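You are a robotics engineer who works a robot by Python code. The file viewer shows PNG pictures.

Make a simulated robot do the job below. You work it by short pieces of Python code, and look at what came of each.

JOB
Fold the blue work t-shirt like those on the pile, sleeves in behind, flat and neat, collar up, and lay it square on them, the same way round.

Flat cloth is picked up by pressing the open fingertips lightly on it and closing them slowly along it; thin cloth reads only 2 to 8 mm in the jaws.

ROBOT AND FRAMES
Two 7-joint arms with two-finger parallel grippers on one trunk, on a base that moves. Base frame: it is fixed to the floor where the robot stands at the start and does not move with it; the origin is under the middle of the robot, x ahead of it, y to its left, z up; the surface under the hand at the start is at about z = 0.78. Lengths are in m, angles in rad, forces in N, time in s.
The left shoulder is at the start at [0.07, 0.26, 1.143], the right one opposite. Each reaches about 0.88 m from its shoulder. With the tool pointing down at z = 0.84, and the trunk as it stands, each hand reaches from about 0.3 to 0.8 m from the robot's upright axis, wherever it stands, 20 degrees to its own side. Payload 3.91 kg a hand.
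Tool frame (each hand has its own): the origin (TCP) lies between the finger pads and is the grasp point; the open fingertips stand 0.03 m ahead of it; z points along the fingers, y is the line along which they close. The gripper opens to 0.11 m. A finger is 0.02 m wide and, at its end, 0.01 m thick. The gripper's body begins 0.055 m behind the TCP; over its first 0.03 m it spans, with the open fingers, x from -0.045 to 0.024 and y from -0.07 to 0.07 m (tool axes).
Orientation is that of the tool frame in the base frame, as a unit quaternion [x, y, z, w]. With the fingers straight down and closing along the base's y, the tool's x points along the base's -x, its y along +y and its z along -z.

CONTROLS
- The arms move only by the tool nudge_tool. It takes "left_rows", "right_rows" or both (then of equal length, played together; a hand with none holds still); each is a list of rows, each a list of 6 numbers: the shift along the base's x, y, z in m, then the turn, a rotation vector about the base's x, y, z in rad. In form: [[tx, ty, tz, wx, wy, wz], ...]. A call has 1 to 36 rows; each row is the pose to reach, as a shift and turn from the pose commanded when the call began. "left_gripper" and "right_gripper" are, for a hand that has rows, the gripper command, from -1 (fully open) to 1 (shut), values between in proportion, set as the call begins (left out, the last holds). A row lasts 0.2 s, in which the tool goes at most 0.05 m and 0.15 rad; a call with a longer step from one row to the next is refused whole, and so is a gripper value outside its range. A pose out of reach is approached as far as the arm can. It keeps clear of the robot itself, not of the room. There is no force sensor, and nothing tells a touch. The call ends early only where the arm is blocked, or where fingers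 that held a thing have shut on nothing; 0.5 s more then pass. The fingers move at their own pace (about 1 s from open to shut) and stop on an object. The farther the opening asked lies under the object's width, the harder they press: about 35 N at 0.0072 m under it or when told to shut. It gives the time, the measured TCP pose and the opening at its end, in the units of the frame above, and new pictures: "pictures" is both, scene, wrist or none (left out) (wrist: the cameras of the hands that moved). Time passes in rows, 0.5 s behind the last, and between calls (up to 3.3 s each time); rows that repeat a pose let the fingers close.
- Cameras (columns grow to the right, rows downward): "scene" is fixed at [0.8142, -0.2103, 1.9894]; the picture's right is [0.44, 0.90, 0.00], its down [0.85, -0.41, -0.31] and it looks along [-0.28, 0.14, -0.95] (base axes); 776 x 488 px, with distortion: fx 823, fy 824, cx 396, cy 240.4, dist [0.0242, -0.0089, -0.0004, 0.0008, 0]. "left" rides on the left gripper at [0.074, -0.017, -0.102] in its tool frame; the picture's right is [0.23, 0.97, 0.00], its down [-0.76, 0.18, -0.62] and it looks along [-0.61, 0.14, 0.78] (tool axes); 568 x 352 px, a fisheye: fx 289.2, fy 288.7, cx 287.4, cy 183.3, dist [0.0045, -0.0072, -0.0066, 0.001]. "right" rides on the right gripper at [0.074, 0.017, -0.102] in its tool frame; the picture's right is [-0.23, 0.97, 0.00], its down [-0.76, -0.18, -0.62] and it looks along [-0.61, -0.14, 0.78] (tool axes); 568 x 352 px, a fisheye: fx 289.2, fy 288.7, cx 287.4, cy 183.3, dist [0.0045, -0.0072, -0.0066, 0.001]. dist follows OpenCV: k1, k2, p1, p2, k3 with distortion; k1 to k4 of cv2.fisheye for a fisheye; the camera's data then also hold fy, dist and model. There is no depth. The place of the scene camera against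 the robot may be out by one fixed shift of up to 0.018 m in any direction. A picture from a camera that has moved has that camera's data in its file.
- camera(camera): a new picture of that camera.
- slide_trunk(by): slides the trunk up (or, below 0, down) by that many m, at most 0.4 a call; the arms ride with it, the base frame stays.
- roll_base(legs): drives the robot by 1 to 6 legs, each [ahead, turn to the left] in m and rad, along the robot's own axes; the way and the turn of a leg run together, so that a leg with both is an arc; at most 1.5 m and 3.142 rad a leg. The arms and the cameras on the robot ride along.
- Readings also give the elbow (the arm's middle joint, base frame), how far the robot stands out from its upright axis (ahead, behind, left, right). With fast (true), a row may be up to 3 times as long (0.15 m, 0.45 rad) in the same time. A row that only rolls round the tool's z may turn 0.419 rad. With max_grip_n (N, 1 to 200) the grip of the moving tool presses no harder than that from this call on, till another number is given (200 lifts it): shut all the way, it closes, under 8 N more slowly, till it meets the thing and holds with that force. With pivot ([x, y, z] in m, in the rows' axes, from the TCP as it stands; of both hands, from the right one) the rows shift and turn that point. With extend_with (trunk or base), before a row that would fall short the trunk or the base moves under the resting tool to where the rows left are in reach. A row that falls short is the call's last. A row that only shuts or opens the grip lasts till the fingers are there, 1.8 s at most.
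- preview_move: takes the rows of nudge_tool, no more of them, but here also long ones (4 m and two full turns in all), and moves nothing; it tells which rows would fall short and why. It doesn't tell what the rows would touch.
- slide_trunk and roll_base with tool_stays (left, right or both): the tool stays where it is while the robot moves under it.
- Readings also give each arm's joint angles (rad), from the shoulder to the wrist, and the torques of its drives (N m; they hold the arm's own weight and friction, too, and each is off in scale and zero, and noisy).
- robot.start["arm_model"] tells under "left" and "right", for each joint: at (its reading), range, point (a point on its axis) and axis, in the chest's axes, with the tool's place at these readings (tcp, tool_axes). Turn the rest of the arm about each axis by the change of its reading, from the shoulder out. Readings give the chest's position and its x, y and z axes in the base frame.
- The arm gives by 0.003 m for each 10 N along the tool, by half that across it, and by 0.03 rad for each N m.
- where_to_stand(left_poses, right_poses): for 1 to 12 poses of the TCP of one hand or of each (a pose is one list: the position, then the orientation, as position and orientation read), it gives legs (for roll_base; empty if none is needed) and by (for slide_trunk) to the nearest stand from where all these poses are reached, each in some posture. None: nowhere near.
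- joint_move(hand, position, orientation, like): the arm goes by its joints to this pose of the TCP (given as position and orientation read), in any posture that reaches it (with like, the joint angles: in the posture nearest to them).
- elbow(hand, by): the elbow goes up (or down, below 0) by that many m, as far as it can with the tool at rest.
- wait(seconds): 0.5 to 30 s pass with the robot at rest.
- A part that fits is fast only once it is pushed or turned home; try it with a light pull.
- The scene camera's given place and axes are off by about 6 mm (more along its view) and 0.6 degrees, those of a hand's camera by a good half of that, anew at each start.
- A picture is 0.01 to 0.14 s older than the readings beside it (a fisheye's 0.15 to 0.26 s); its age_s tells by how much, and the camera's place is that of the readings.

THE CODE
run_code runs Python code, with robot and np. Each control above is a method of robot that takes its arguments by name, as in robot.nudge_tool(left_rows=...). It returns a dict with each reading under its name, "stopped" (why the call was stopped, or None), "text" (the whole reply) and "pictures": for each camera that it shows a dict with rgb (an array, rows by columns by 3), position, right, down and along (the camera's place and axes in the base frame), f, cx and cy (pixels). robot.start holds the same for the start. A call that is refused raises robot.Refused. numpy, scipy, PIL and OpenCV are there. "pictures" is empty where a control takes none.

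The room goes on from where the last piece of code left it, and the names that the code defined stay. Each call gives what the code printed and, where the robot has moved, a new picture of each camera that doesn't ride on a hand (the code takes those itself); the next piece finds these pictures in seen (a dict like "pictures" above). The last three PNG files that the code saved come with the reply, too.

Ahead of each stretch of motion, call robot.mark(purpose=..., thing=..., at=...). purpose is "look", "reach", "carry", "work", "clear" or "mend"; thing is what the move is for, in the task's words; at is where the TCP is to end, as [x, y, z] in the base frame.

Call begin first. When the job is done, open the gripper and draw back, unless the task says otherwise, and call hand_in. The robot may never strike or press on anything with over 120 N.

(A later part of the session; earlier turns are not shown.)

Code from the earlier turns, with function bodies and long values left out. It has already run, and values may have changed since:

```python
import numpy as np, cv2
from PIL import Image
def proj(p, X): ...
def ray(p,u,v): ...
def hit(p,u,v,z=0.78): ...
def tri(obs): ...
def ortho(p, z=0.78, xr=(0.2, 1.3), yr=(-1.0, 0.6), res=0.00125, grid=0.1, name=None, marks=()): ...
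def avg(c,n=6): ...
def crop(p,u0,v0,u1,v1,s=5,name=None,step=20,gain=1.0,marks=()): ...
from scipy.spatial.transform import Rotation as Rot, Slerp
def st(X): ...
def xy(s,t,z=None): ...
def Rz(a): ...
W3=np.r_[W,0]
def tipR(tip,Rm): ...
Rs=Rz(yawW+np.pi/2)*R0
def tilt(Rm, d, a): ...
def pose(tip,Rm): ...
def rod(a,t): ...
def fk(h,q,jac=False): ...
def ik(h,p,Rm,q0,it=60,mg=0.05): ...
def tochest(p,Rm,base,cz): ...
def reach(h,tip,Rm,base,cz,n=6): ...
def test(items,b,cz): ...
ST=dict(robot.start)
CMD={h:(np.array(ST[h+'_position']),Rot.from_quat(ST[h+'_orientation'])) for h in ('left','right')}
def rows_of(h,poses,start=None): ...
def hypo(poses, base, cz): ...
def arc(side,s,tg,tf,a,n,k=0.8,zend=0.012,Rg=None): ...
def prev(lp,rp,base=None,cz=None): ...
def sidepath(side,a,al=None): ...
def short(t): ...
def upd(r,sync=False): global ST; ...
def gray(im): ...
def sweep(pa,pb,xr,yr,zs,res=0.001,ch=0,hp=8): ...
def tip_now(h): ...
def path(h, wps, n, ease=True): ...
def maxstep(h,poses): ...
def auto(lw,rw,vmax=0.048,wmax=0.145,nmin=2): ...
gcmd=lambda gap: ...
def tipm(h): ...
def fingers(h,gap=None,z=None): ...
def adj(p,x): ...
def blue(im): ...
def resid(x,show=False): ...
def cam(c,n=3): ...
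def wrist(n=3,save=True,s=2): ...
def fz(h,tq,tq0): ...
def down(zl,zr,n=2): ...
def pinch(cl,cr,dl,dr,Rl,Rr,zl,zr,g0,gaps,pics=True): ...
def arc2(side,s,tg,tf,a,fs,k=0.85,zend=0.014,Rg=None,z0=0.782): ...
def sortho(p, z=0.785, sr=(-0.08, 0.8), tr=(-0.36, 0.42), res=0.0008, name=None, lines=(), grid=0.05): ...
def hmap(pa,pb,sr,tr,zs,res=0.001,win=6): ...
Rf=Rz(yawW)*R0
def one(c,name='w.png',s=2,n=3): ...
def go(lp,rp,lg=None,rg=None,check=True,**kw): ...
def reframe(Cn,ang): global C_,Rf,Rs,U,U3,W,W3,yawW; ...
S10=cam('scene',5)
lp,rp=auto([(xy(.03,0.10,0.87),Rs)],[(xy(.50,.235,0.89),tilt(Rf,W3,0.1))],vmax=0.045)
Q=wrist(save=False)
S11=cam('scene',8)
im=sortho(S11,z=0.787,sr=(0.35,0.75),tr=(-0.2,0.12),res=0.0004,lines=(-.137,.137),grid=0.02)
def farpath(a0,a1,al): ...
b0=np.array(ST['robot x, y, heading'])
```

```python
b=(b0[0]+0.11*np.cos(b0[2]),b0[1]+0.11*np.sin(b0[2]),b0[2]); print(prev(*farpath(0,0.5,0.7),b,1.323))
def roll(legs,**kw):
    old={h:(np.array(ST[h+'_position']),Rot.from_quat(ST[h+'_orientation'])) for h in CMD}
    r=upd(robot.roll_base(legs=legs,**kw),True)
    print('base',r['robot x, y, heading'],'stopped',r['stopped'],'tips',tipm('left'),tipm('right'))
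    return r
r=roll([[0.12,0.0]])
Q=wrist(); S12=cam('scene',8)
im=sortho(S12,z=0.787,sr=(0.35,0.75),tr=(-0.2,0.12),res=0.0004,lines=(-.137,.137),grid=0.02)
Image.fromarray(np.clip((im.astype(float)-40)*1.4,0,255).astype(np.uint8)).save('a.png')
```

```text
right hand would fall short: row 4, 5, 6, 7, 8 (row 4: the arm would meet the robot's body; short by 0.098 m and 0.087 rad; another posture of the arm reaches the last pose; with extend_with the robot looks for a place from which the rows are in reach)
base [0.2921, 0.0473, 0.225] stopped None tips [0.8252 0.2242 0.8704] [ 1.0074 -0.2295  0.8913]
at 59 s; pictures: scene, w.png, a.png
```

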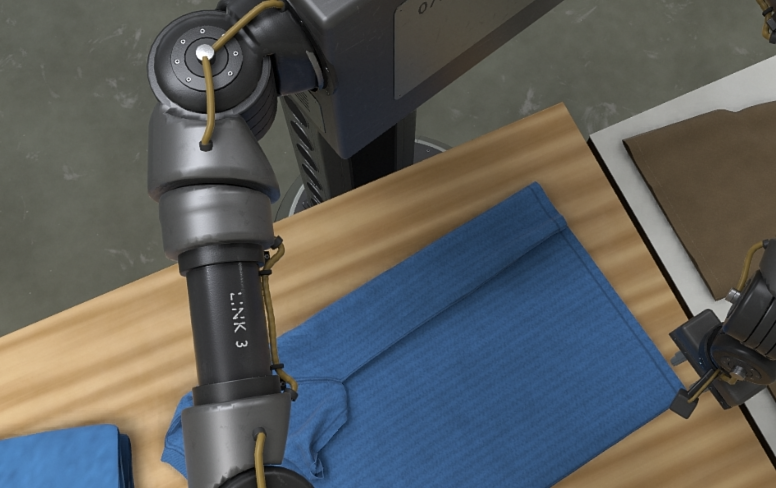

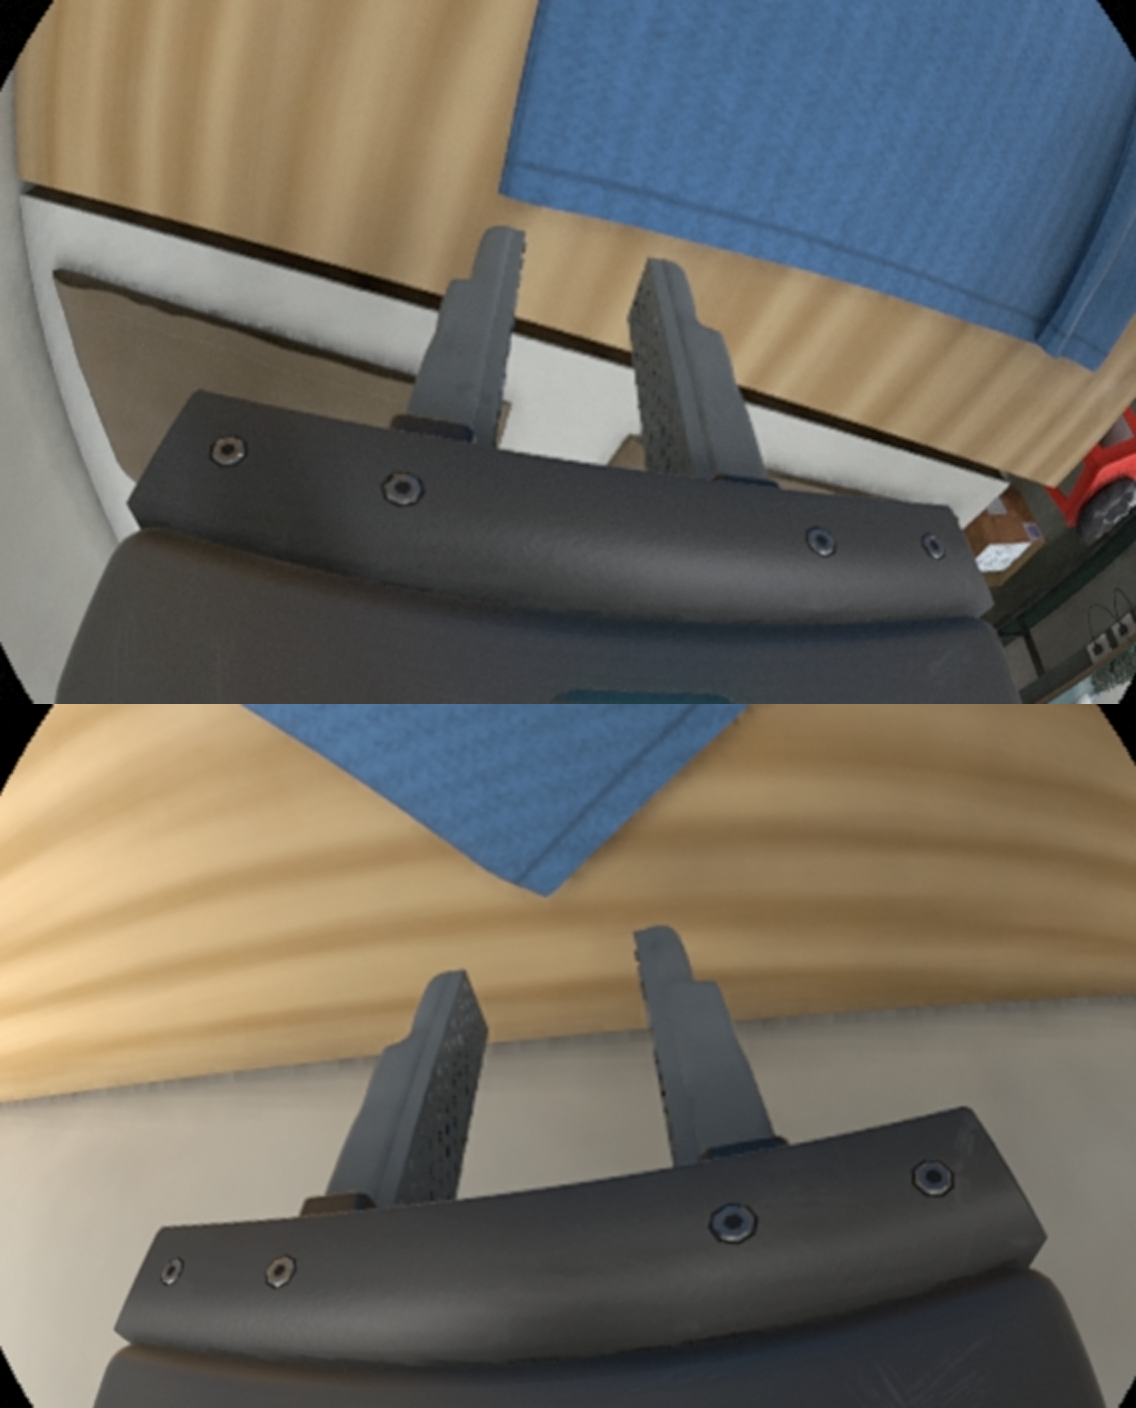

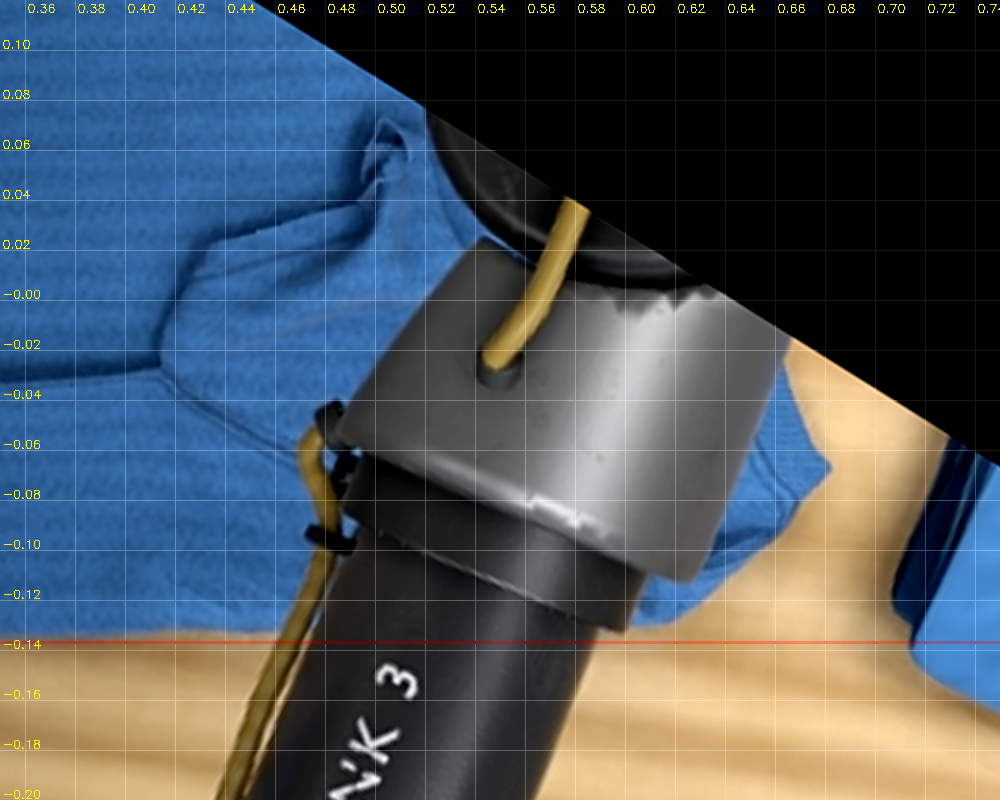

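```python
a=sortho(Q['right'],z=0.782,sr=(0.42,0.58),tr=(0.3,0.42),res=0.00025,grid=0.01)
b=sortho(Q['left'],z=0.782,sr=(-0.03,0.09),tr=(0.16,0.28),res=0.00025,grid=0.01)
Image.fromarray(np.hstack([b[:480],a[:480]])).save('a.png')
print(st(hit(Q['right'],273,96.5,0.782)),st(hit(Q['left'],249.5,96,0.782)))
for a0,a1 in ((0,0.5),(0,0.6),(0,0.7),(0.1,0.6),(0.1,0.7)): print(a0,a1,prev(*farpath(a0,a1,0.7)))
```

```text
[0.4983 0.3835] [-0.0021  0.2482]
0 0.5 every row is in reach
0 0.6 every row is in reach
0 0.7 every row is in reach
0.1 0.6 every row is in reach
0.1 0.7 every row is in reach
at 59 s; pictures: scene, a.png
```

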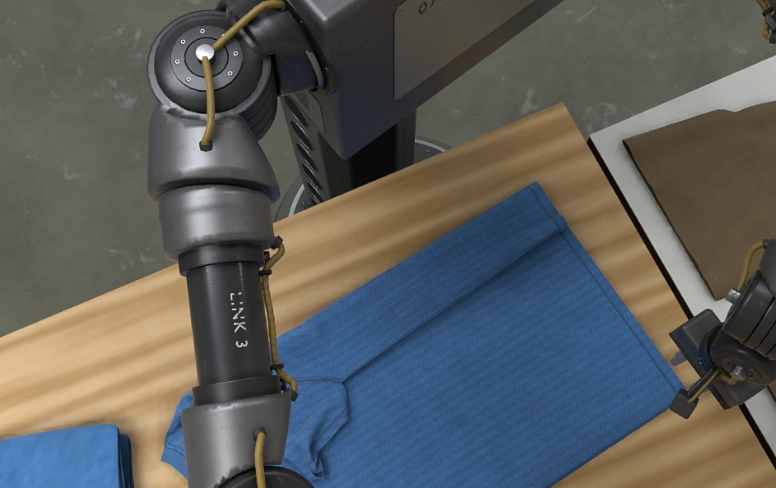

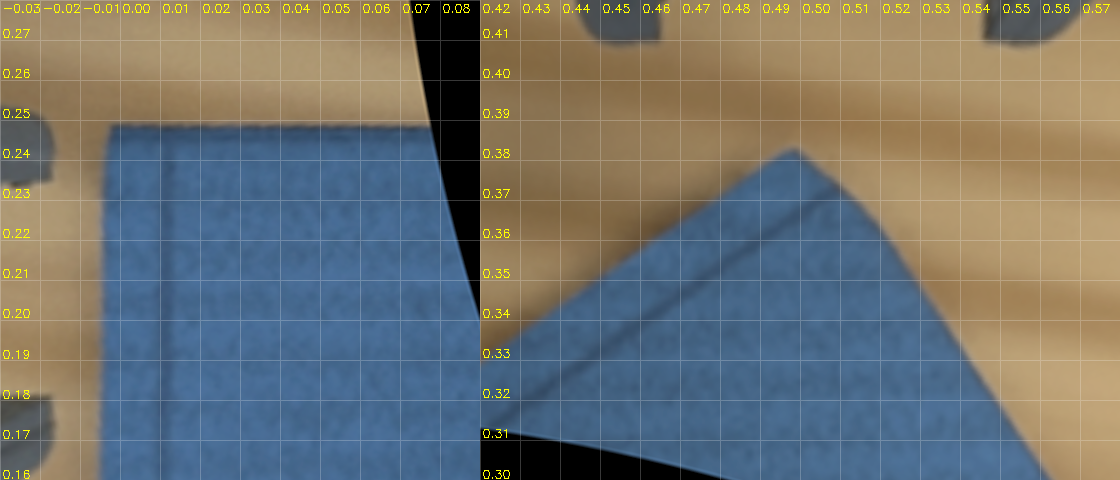

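```python
robot.mark(purpose='reach',thing='far sleeve and hem corner of the blue t-shirt',at=[float(v) for v in xy(.496,.364,0.81)])
Rr0=tilt(Rf,W3,0.03)
lp,rp=auto([(xy(.016,.224,.80),Rs),(xy(.016,.224,.7795),Rs)],[(xy(.496,.363,.80),Rr0),(xy(.496,.363,.7795),Rr0)],vmax=0.028)
r=go(lp,rp,0.036,0.038)
ims=[np.hstack([crop(cam(c,2),150,30,420,230,2,gain=1.3,step=1000) for c in ('left','right')])]
robot.mark(purpose='work',thing='pinch the far side of the blue t-shirt',at=[float(v) for v in xy(.496,.351,0.81)])
for tl,tr_,g in ((.218,.358,0.026),(.212,.354,0.015)):
    r=go([(xy(.016,tl,.7795),Rs)],[(xy(.496,tr_,.7795),Rr0)],g,g)
    ims.append(np.hstack([crop(cam(c,2),150,30,420,230,2,gain=1.3,step=1000) for c in ('left','right')]))
Image.fromarray(np.vstack(ims)).save('p.png')
```

```text
left tip [0.8307 0.2241 0.7818] err mm [ 0.9 -0.1  2.3] gap 0.0363 tq [19.86 -0.13  3.67 -0.67 -0.03  0.14 -0.08]
right tip [ 1.019  -0.2383  0.7819] err mm [1.3 0.6 2.4] gap 0.0374 tq [22.85  3.3   1.21 -7.72  0.07  0.1  -0.11]
left tip [0.8255 0.2236 0.7819] err mm [1.6 0.  2.4] gap 0.0238 tq [20.33 -0.17  3.58 -0.66  0.15  0.22 -0.03]
right tip [ 1.0152 -0.2376  0.782 ] err mm [2.4 1.7 2.5] gap 0.025 tq [22.6   3.28  0.6  -6.65 -0.19  0.2  -0.1 ]
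left tip [0.8195 0.2235 0.7819] err mm [1.6 0.6 2.4] gap 0.0137 tq [19.67 -0.76  3.75 -0.71  0.29  0.4  -0.03]
right tip [ 1.0115 -0.2386  0.782 ] err mm [2.7 1.1 2.5] gap 0.0148 tq [22.77  3.83  2.04 -5.08 -0.29  0.28 -0.16]
at 62 s; pictures: scene, p.png
```

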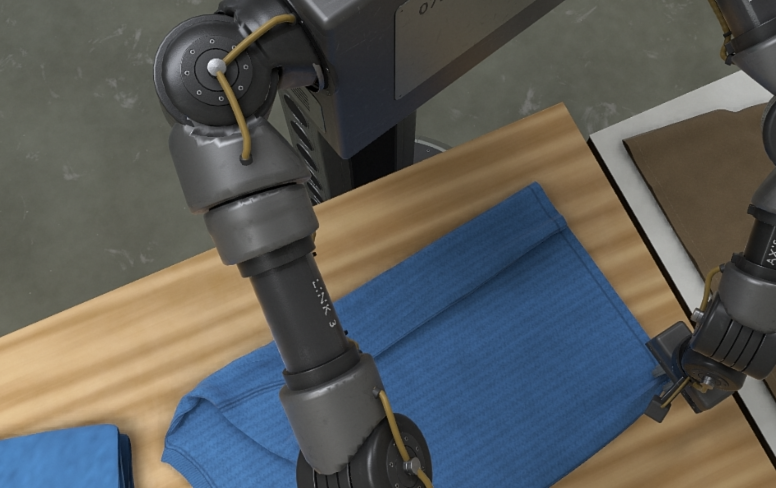

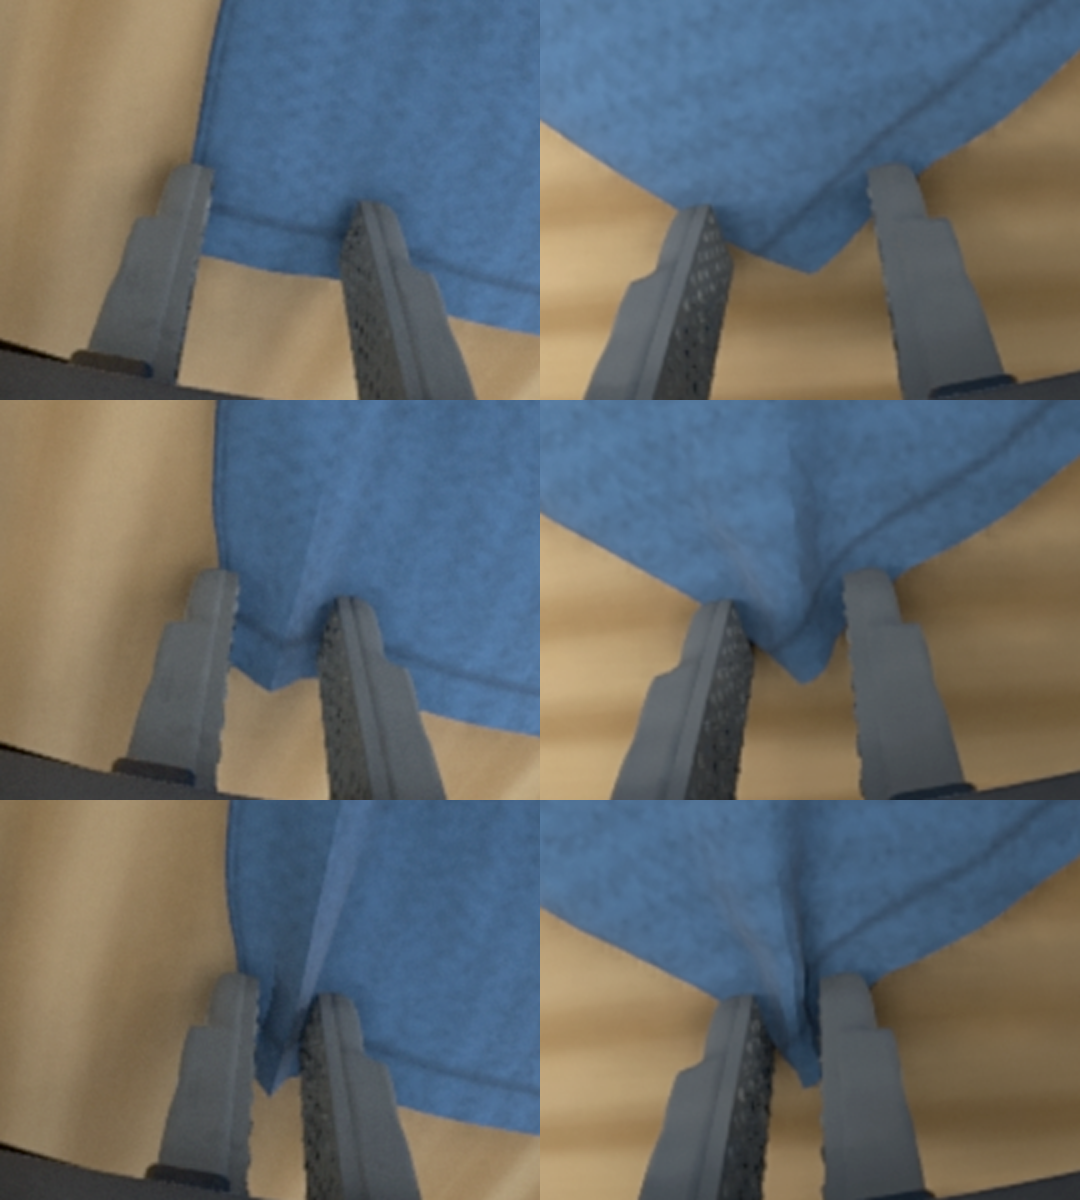

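```python
r=go([(xy(.016,.208,.7805),Rs)],[(xy(.496,.351,.7805),Rr0)],0,0)
assert min(r['left_finger_gap'],r['right_finger_gap'])>0.002
S13=cam('scene',6)
im=sortho(S13,z=0.787,sr=(0.45,0.75),tr=(-0.2,0.05),res=0.0003,lines=(-.137,.137),grid=0.02)
Image.fromarray(np.clip((im.astype(float)-40)*1.4,0,255).astype(np.uint8)).save('b.png')
robot.mark(purpose='work',thing='fold the far side and sleeve of the blue t-shirt in',at=[float(v) for v in xy(.496,-.07,0.825)])
fs=[0.03,0.08,0.15,0.23,0.31,0.39,0.47,0.55,0.63,0.71,0.78]
def rfar(fs):
    out=[]
    for f in fs:
        c=1-2*f; rr=0.21 if c>0 else 0.192
        out.append((xy(.496,.141+rr*c,.782+0.016*min(1,2.5*f)+.86*.2*(1-c*c)),tilt(Rf,W3,0.03+0.65*f)))
    return out
lp=arc2(1,.016,.207,.141,0.7,fs); rp=rfar(fs)
print(maxstep('left',lp),maxstep('right',rp))
r=go(lp,rp); Q=wrist(); S10=cam('scene',5)
sortho(S10,z=0.785,sr=(-0.05,0.75),tr=(-0.25,0.3),res=0.0007,name='a.png',lines=(-.137,.137));
```

```text
left tip [0.8152 0.2225 0.782 ] err mm [ 1.3 -0.   1.5] gap 0.0055 tq [20.35 -0.29  4.07 -0.02  0.04  0.45 -0.07]
right tip [ 1.0085 -0.2389  0.782 ] err mm [2.6 1.2 1.5] gap 0.0031 tq [23.33  3.66  1.34 -5.6   0.06  0.2  -0.09]
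(np.float64(0.018366940436569515), 0.0560000000000001) (np.float64(0.05109127114766864), 0.05200000000000014)
Traceback (most recent call last):
  File "code48", line 17, in <module>
    r=go(lp,rp); Q=wrist(); S10=cam('scene',5)
  File "code39", line 7, in go
    r=_go(lp,rp,lg,rg,**kw)
  File "code14", line 33, in go
    r=upd(robot.nudge_tool(**kw))
          ~~~~~~~~~~~~~~~~^^^^^^
Refused: row 3 steps farther than a row can; nothing moved
at 63 s; pictures: scene, b.png
```

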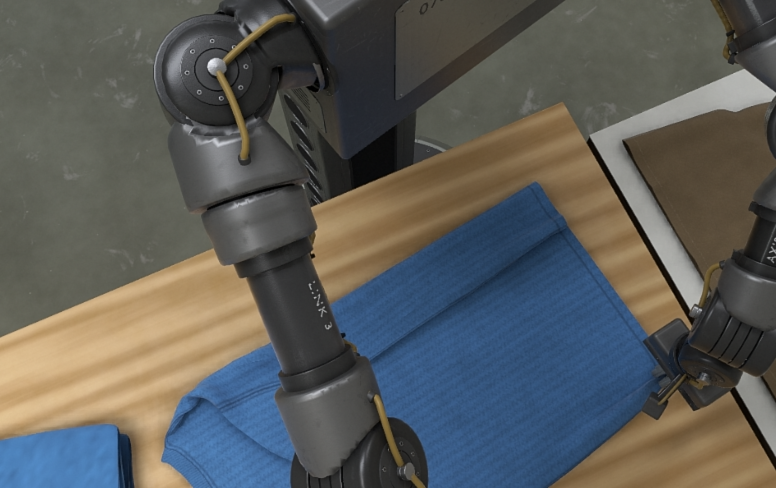

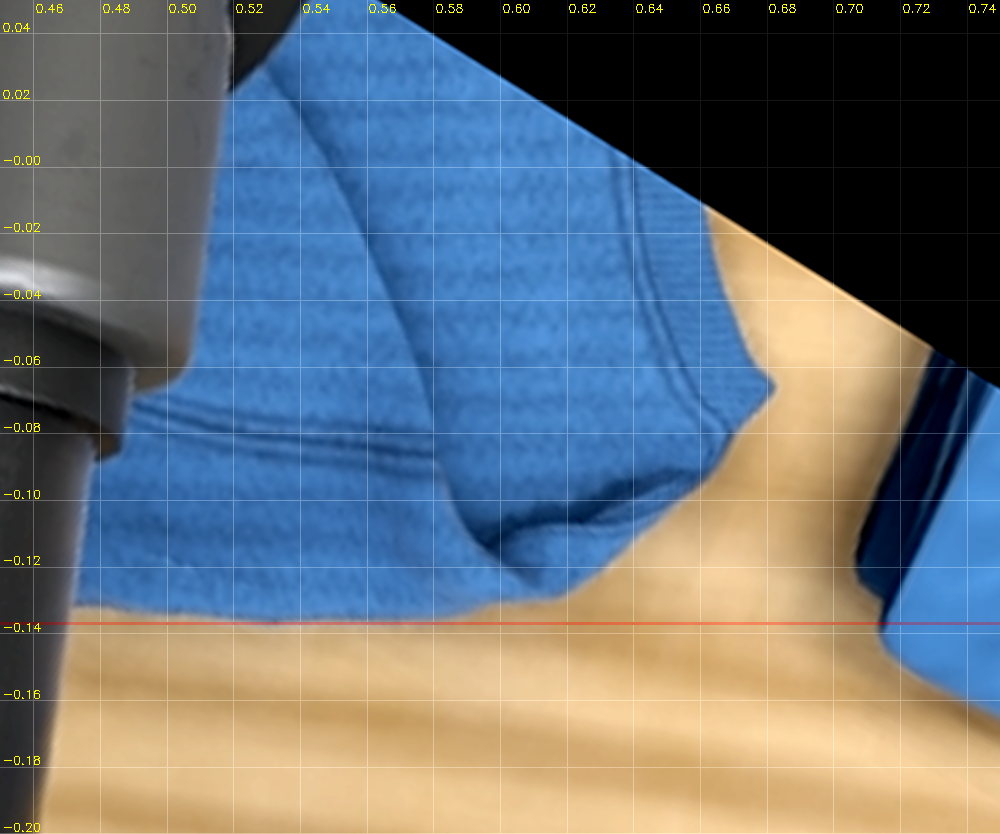

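```python
fs=[0.025,0.07,0.125,0.19,0.26,0.34,0.42,0.5,0.58,0.66,0.73,0.79]
lp=arc2(1,.016,.207,.141,0.7,fs); rp=rfar(fs)
print(maxstep('left',lp),maxstep('right',rp))
r=go(lp,rp); Q=wrist(); S10=cam('scene',5)
sortho(S10,z=0.785,sr=(-0.05,0.75),tr=(-0.25,0.3),res=0.0007,name='a.png',lines=(-.137,.137));
```

```text
(np.float64(0.015669687784201688), 0.05600000000000005) (np.float64(0.04369002307300729), 0.05200000000000008)
left tip [0.7108 0.2117 0.8321] err mm [ 1.7  0.1 -1.1] gap 0.0051 tq [18.85 -0.4   5.92  2.08 -0.09 -0.22 -0.07]
right tip [ 0.6877 -0.2734  0.9115] err mm [ 1.5 -0.  -0.7] gap 0.0031 tq [ 5.66  9.42  3.64  6.04  0.98  0.26 -0.08]
at 67 s; pictures: scene, w.png, a.png
```

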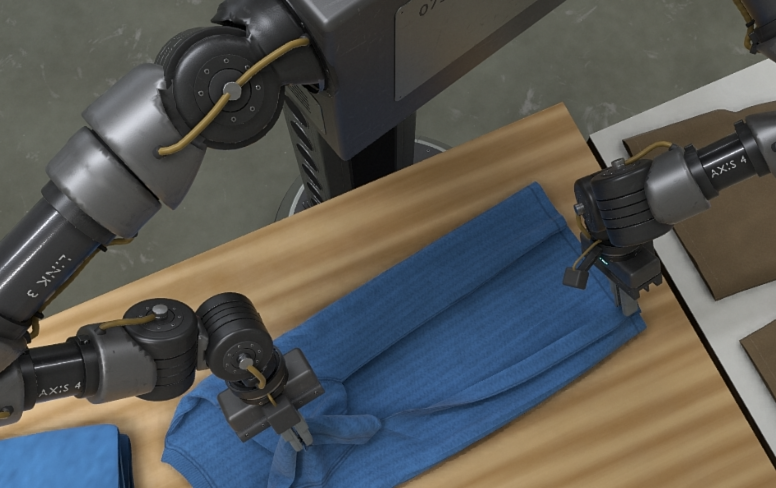

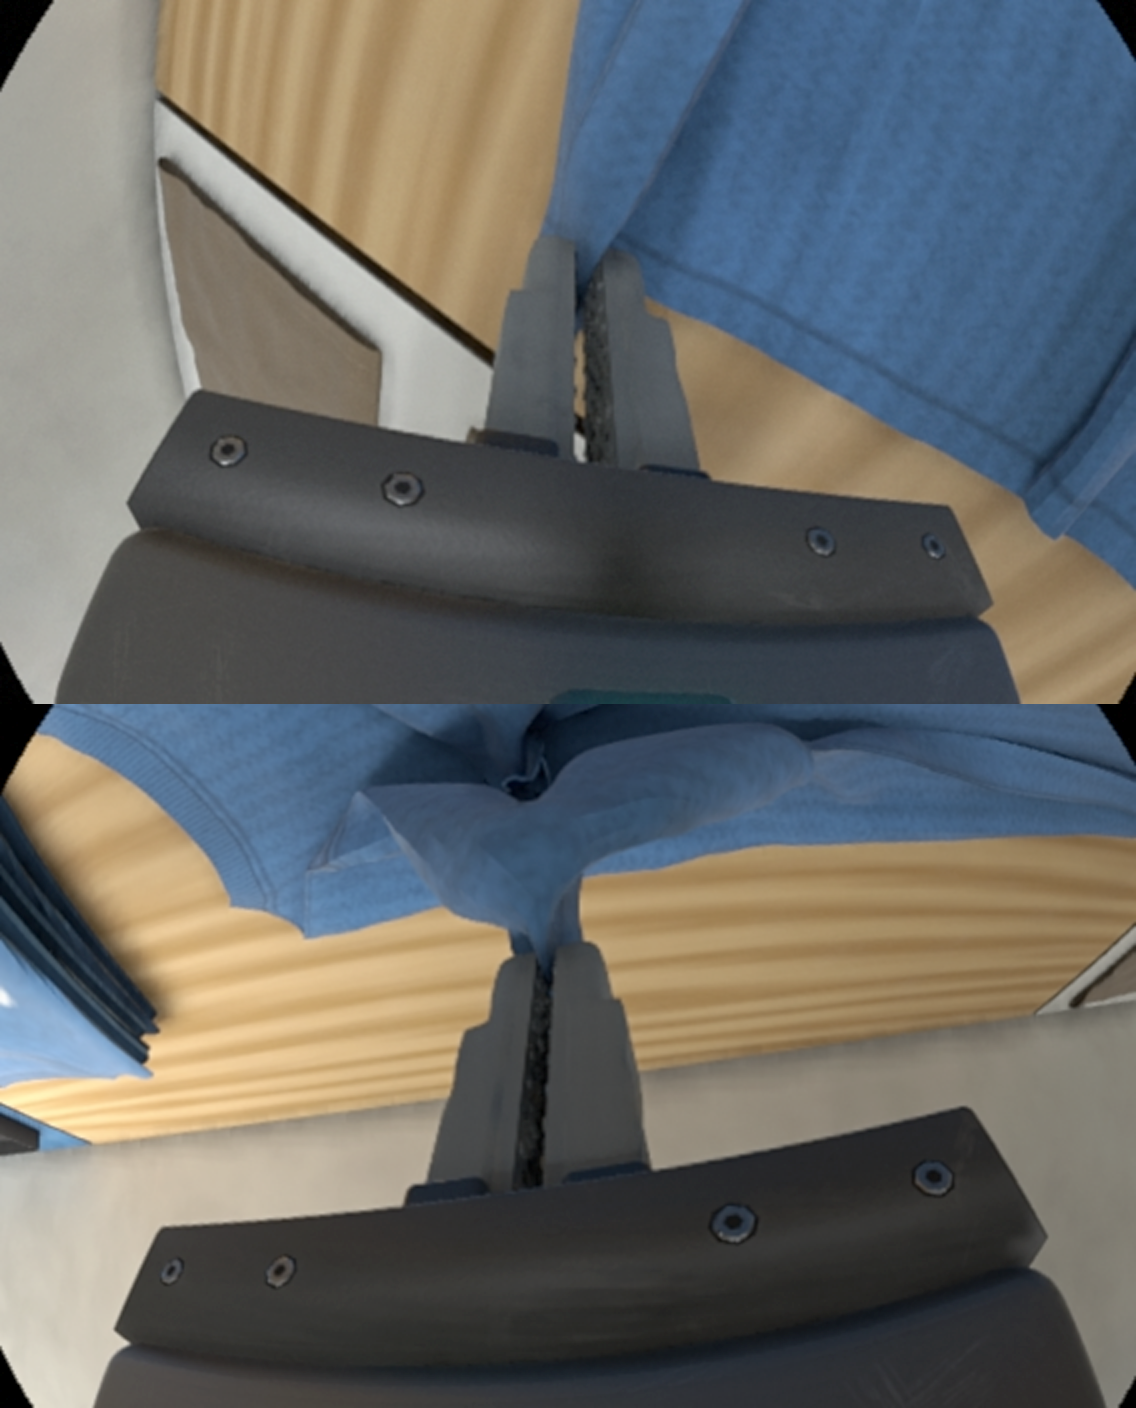

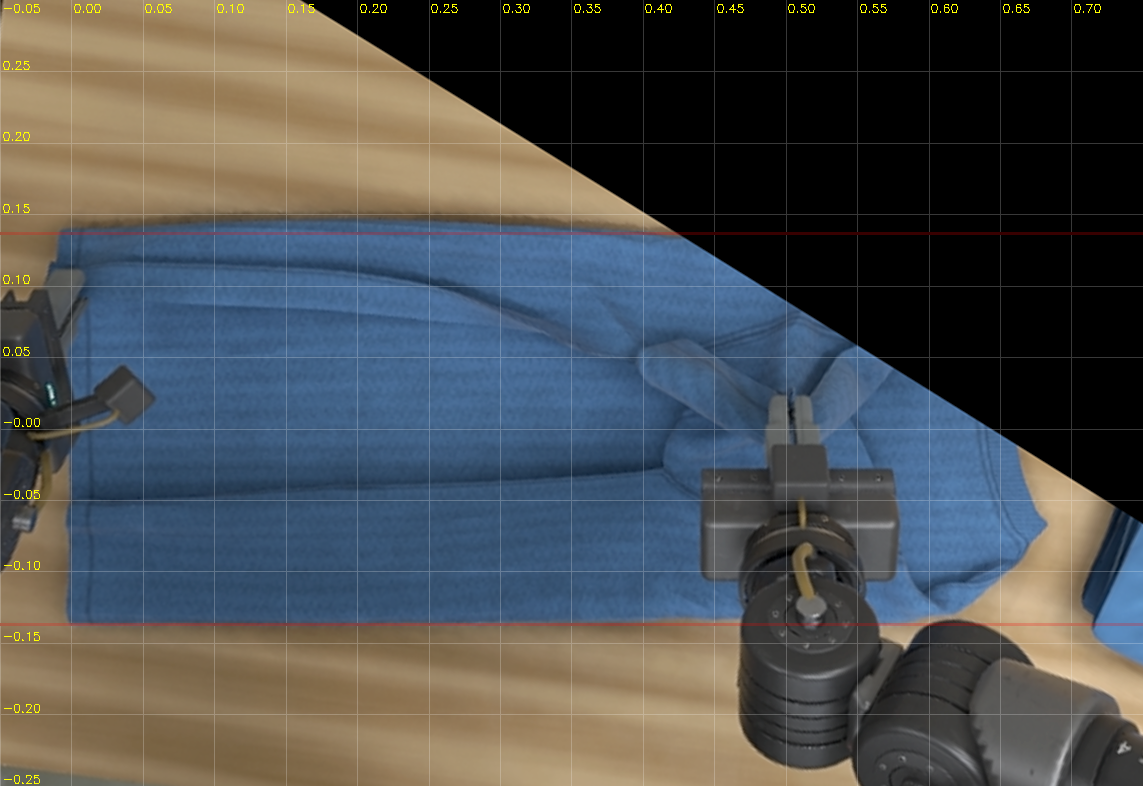

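```python
sortho(Q['right'],z=0.787,sr=(0.2,0.75),tr=(0.0,0.25),res=0.0005,name='b.png',lines=(.137,),grid=0.02)
fs=[0.84,0.89,0.93,0.965,0.99]
lp=arc2(1,.018,.208,.141,0.7,fs); rp=rfar(fs)
rp=[(p+np.array([0,0,0.004]),Rm) for p,Rm in rp]
print(maxstep('left',lp),maxstep('right',rp))
r=go(lp,rp); Q=wrist(); S10=cam('scene',5)
sortho(S10,z=0.785,sr=(-0.05,0.75),tr=(-0.25,0.3),res=0.0007,name='a.png',lines=(-.137,.137));
```

```text
(np.float64(0.011688985750629466), 0.03500000000000002) (np.float64(0.032536127302810684), 0.03249999999999994)
left tip [0.6831 0.2067 0.7976] err mm [ 1.  -0.1 -0.7] gap 0.0051 tq [17.15 -0.78  5.24  2.98 -0.24 -0.28 -0.04]
right tip [ 0.611  -0.2811  0.8081] err mm [ 1.2  0.2 -0.7] gap 0.0031 tq [ 0.02 12.88  0.01  6.87  0.86  0.41 -0.09]
at 70 s; pictures: scene, b.png, w.png, a.png
```

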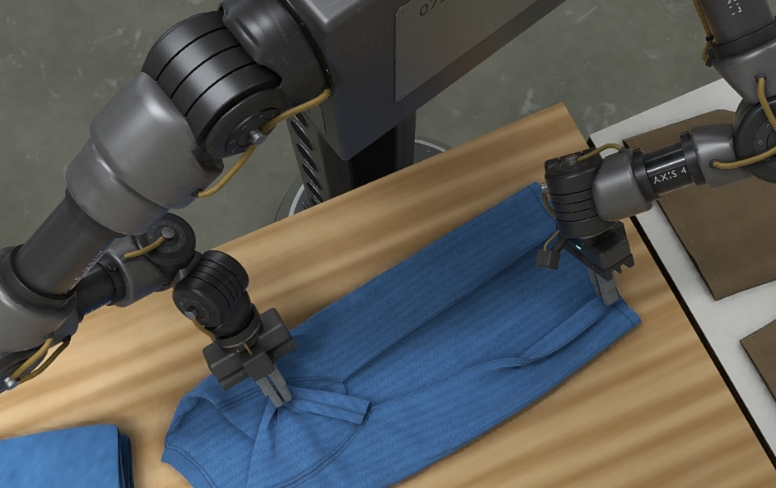

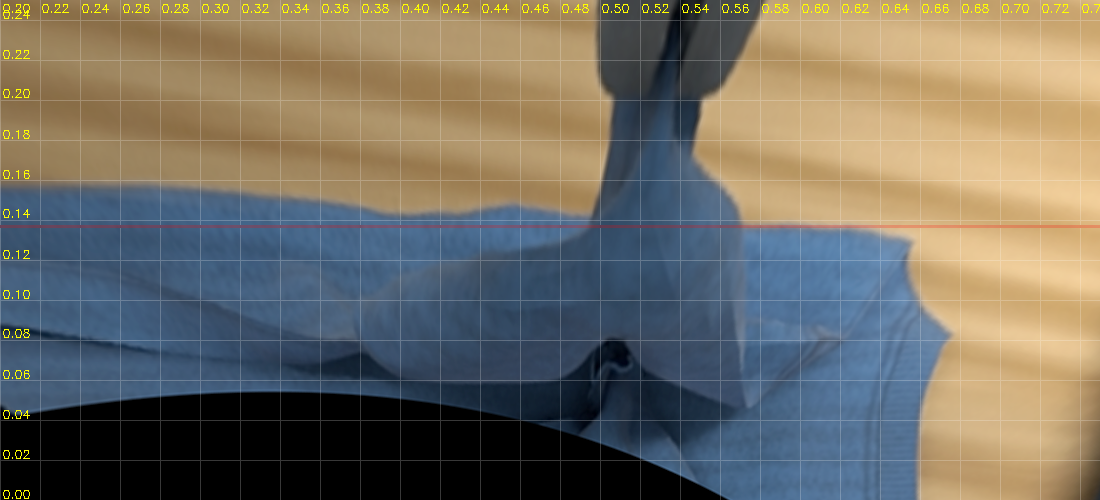

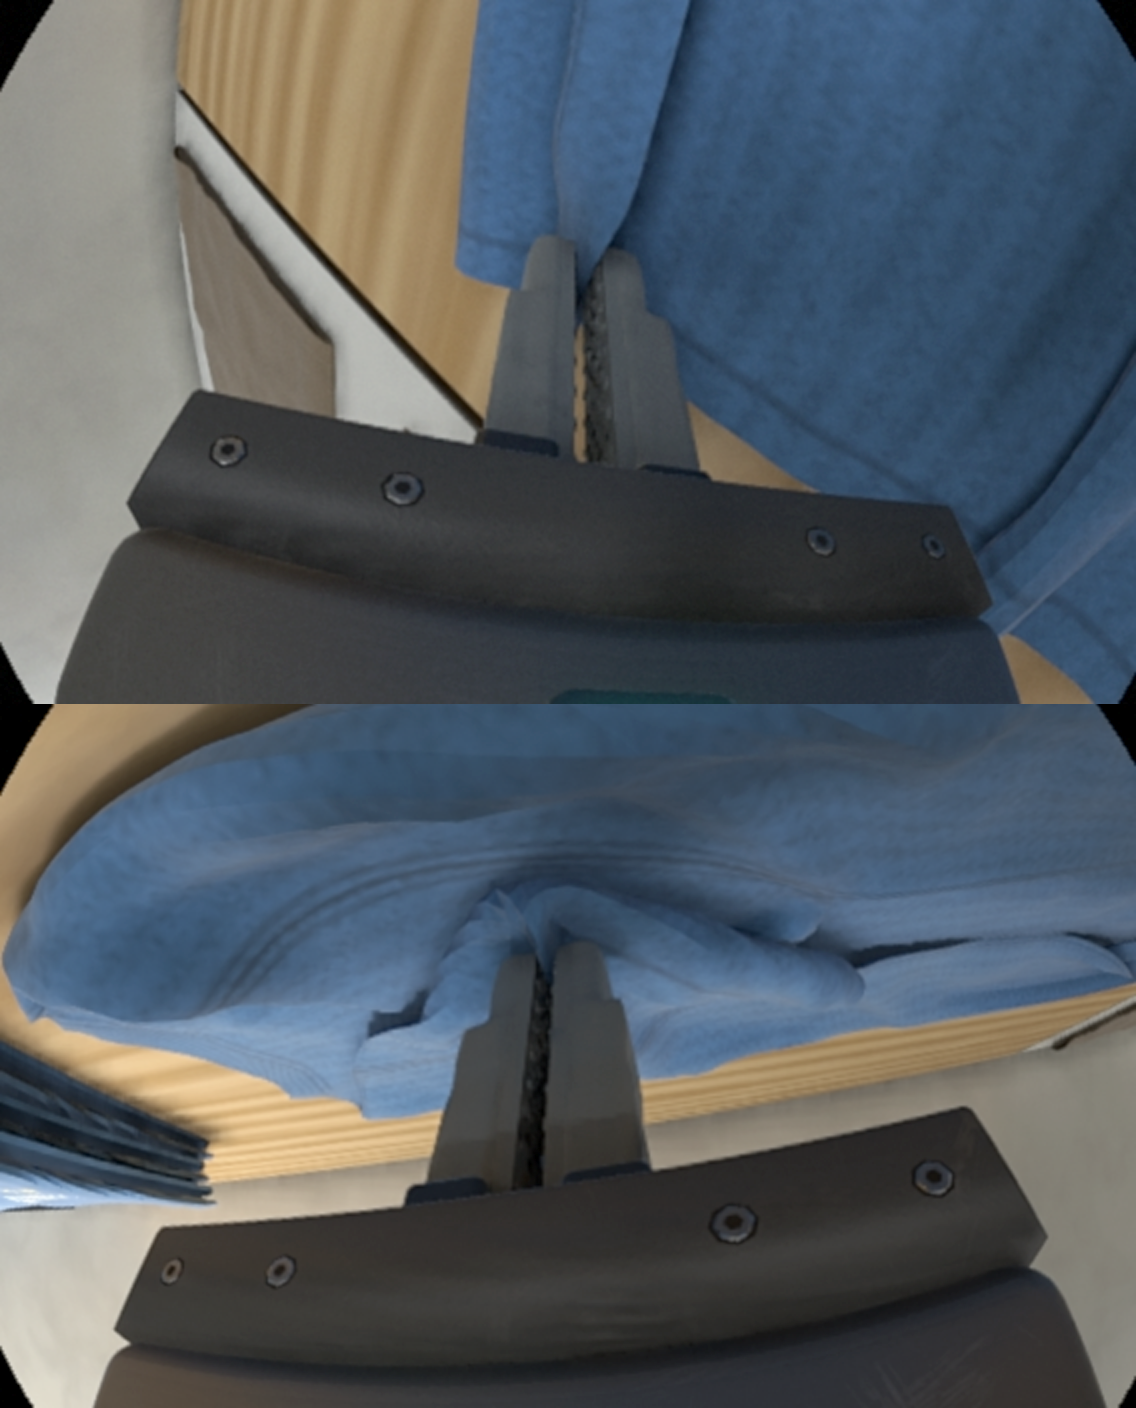

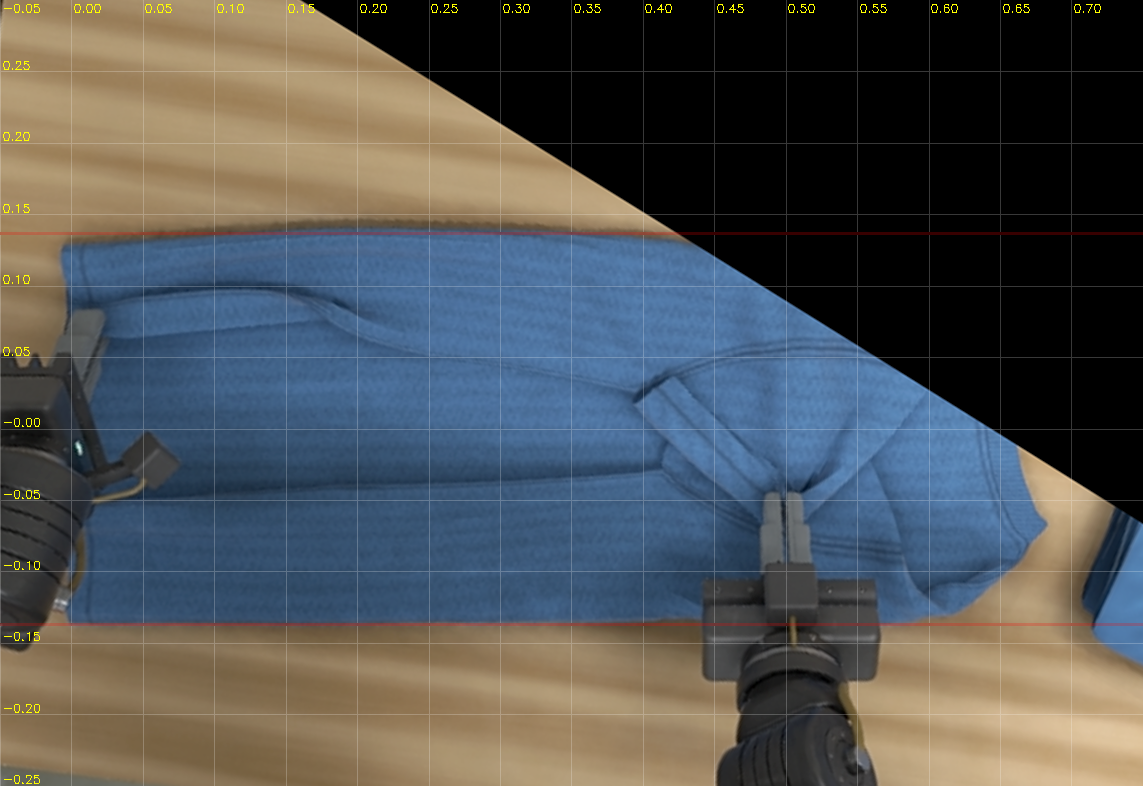

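```python
robot.mark(purpose='clear',thing='far side of the blue t-shirt',at=[float(v) for v in xy(.5,-.065,0.86)])
lp=path('left',[(xy(.02,.066,0.793),tilt(Rs,W3,0.2))],4); rp=path('right',[(xy(.496,-.052,0.808),tilt(Rf,W3,0.3))],4)
r=go(lp,rp,0.024,0.03); Q=wrist(save=False); ims=[np.hstack([crop(Q[c],70,0,500,260,1.5,gain=1.3,step=1000) for c in Q])]
lp=path('left',[(xy(.02,.052,0.7905),tilt(Rs,W3,0.05)),(xy(.02,.033,0.7905),Rs)],3); rp=path('right',[(xy(.496,-.062,0.83),tilt(Rf,W3,0.1))],3)
r=go(lp,rp); Q=wrist(save=False); ims.append(np.hstack([crop(Q[c],70,0,500,260,1.5,gain=1.3,step=1000) for c in Q]))
Image.fromarray(np.vstack(ims)).save('w.png'); S10=cam('scene',5)
sortho(S10,z=0.787,sr=(-0.05,0.75),tr=(-0.2,0.2),res=0.0006,name='a.png',lines=(-.137,.137));
```

```text
left tip [0.6741 0.2042 0.7928] err mm [ 1.1  0.4 -0.2] gap 0.0242 tq [19.97  0.    6.72  1.76  0.11  0.06 -0.19]
right tip [ 0.6066 -0.2821  0.8066] err mm [ 1.6 -0.2 -1.4] gap 0.03 tq [ 4.41 13.31  2.51  6.25  0.69  0.23 -0.21]
left tip [0.6409 0.2002 0.7899] err mm [ 0.7 -0.2 -0.6] gap 0.0242 tq [19.27  0.58  5.85  2.58  0.04  0.26  0.01]
right tip [ 0.5967 -0.2835  0.8291] err mm [ 1.6 -0.6 -0.9] gap 0.03 tq [ 7.63  9.9   3.37  5.36  0.16  0.25 -0.12]
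at 72 s; pictures: scene, w.png, a.png
```

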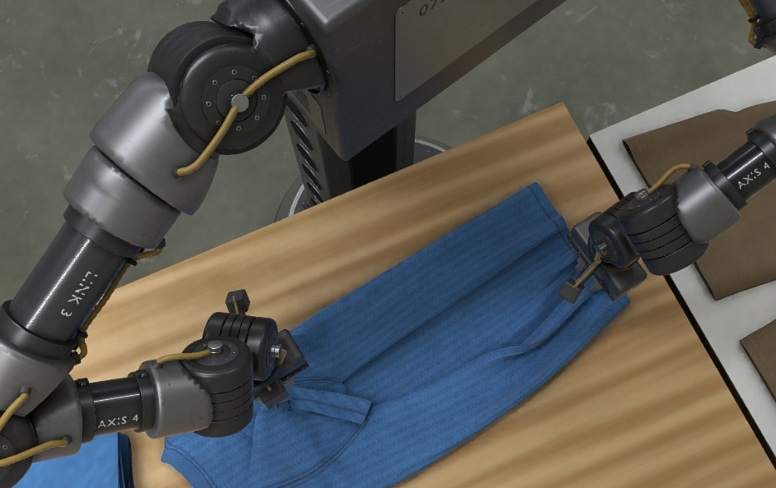

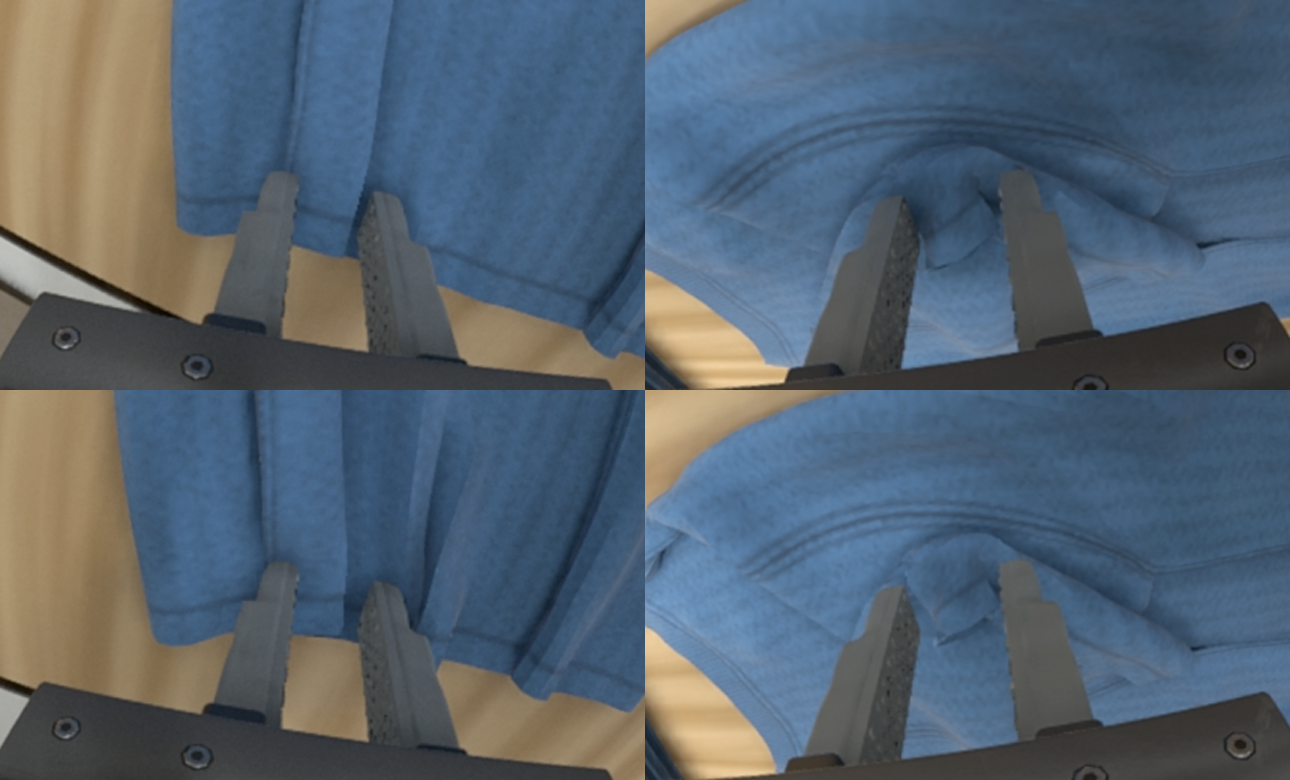

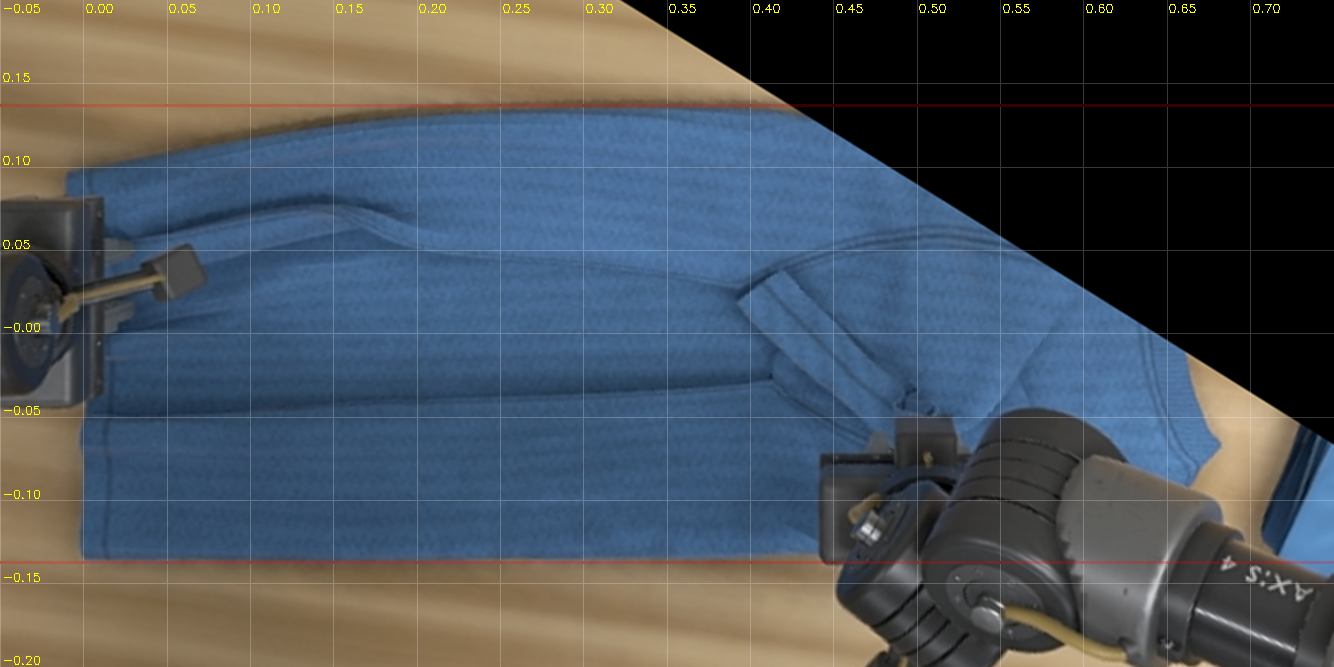

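```python
robot.mark(purpose='mend',thing='far hem corner of the blue t-shirt',at=[float(v) for v in xy(.02,.071,0.82)])
lp=path('left',[(xy(.02,.042,0.7895),Rs),(xy(.021,.071,0.7895),Rs)],4)
r=go(lp,None); q=one('left'); S10=cam('scene',5)
sortho(S10,z=0.787,sr=(-0.05,0.75),tr=(-0.2,0.2),res=0.0006,name='a.png',lines=(-.137,.137));
```

```text
left tip [0.6796 0.2032 0.7886] err mm [ 1.5 -0.1 -0.9] gap 0.0242 tq [20.62 -0.06  6.33  1.93  0.25  0.08 -0.05]
at 74 s; pictures: scene, w.png, a.png
```

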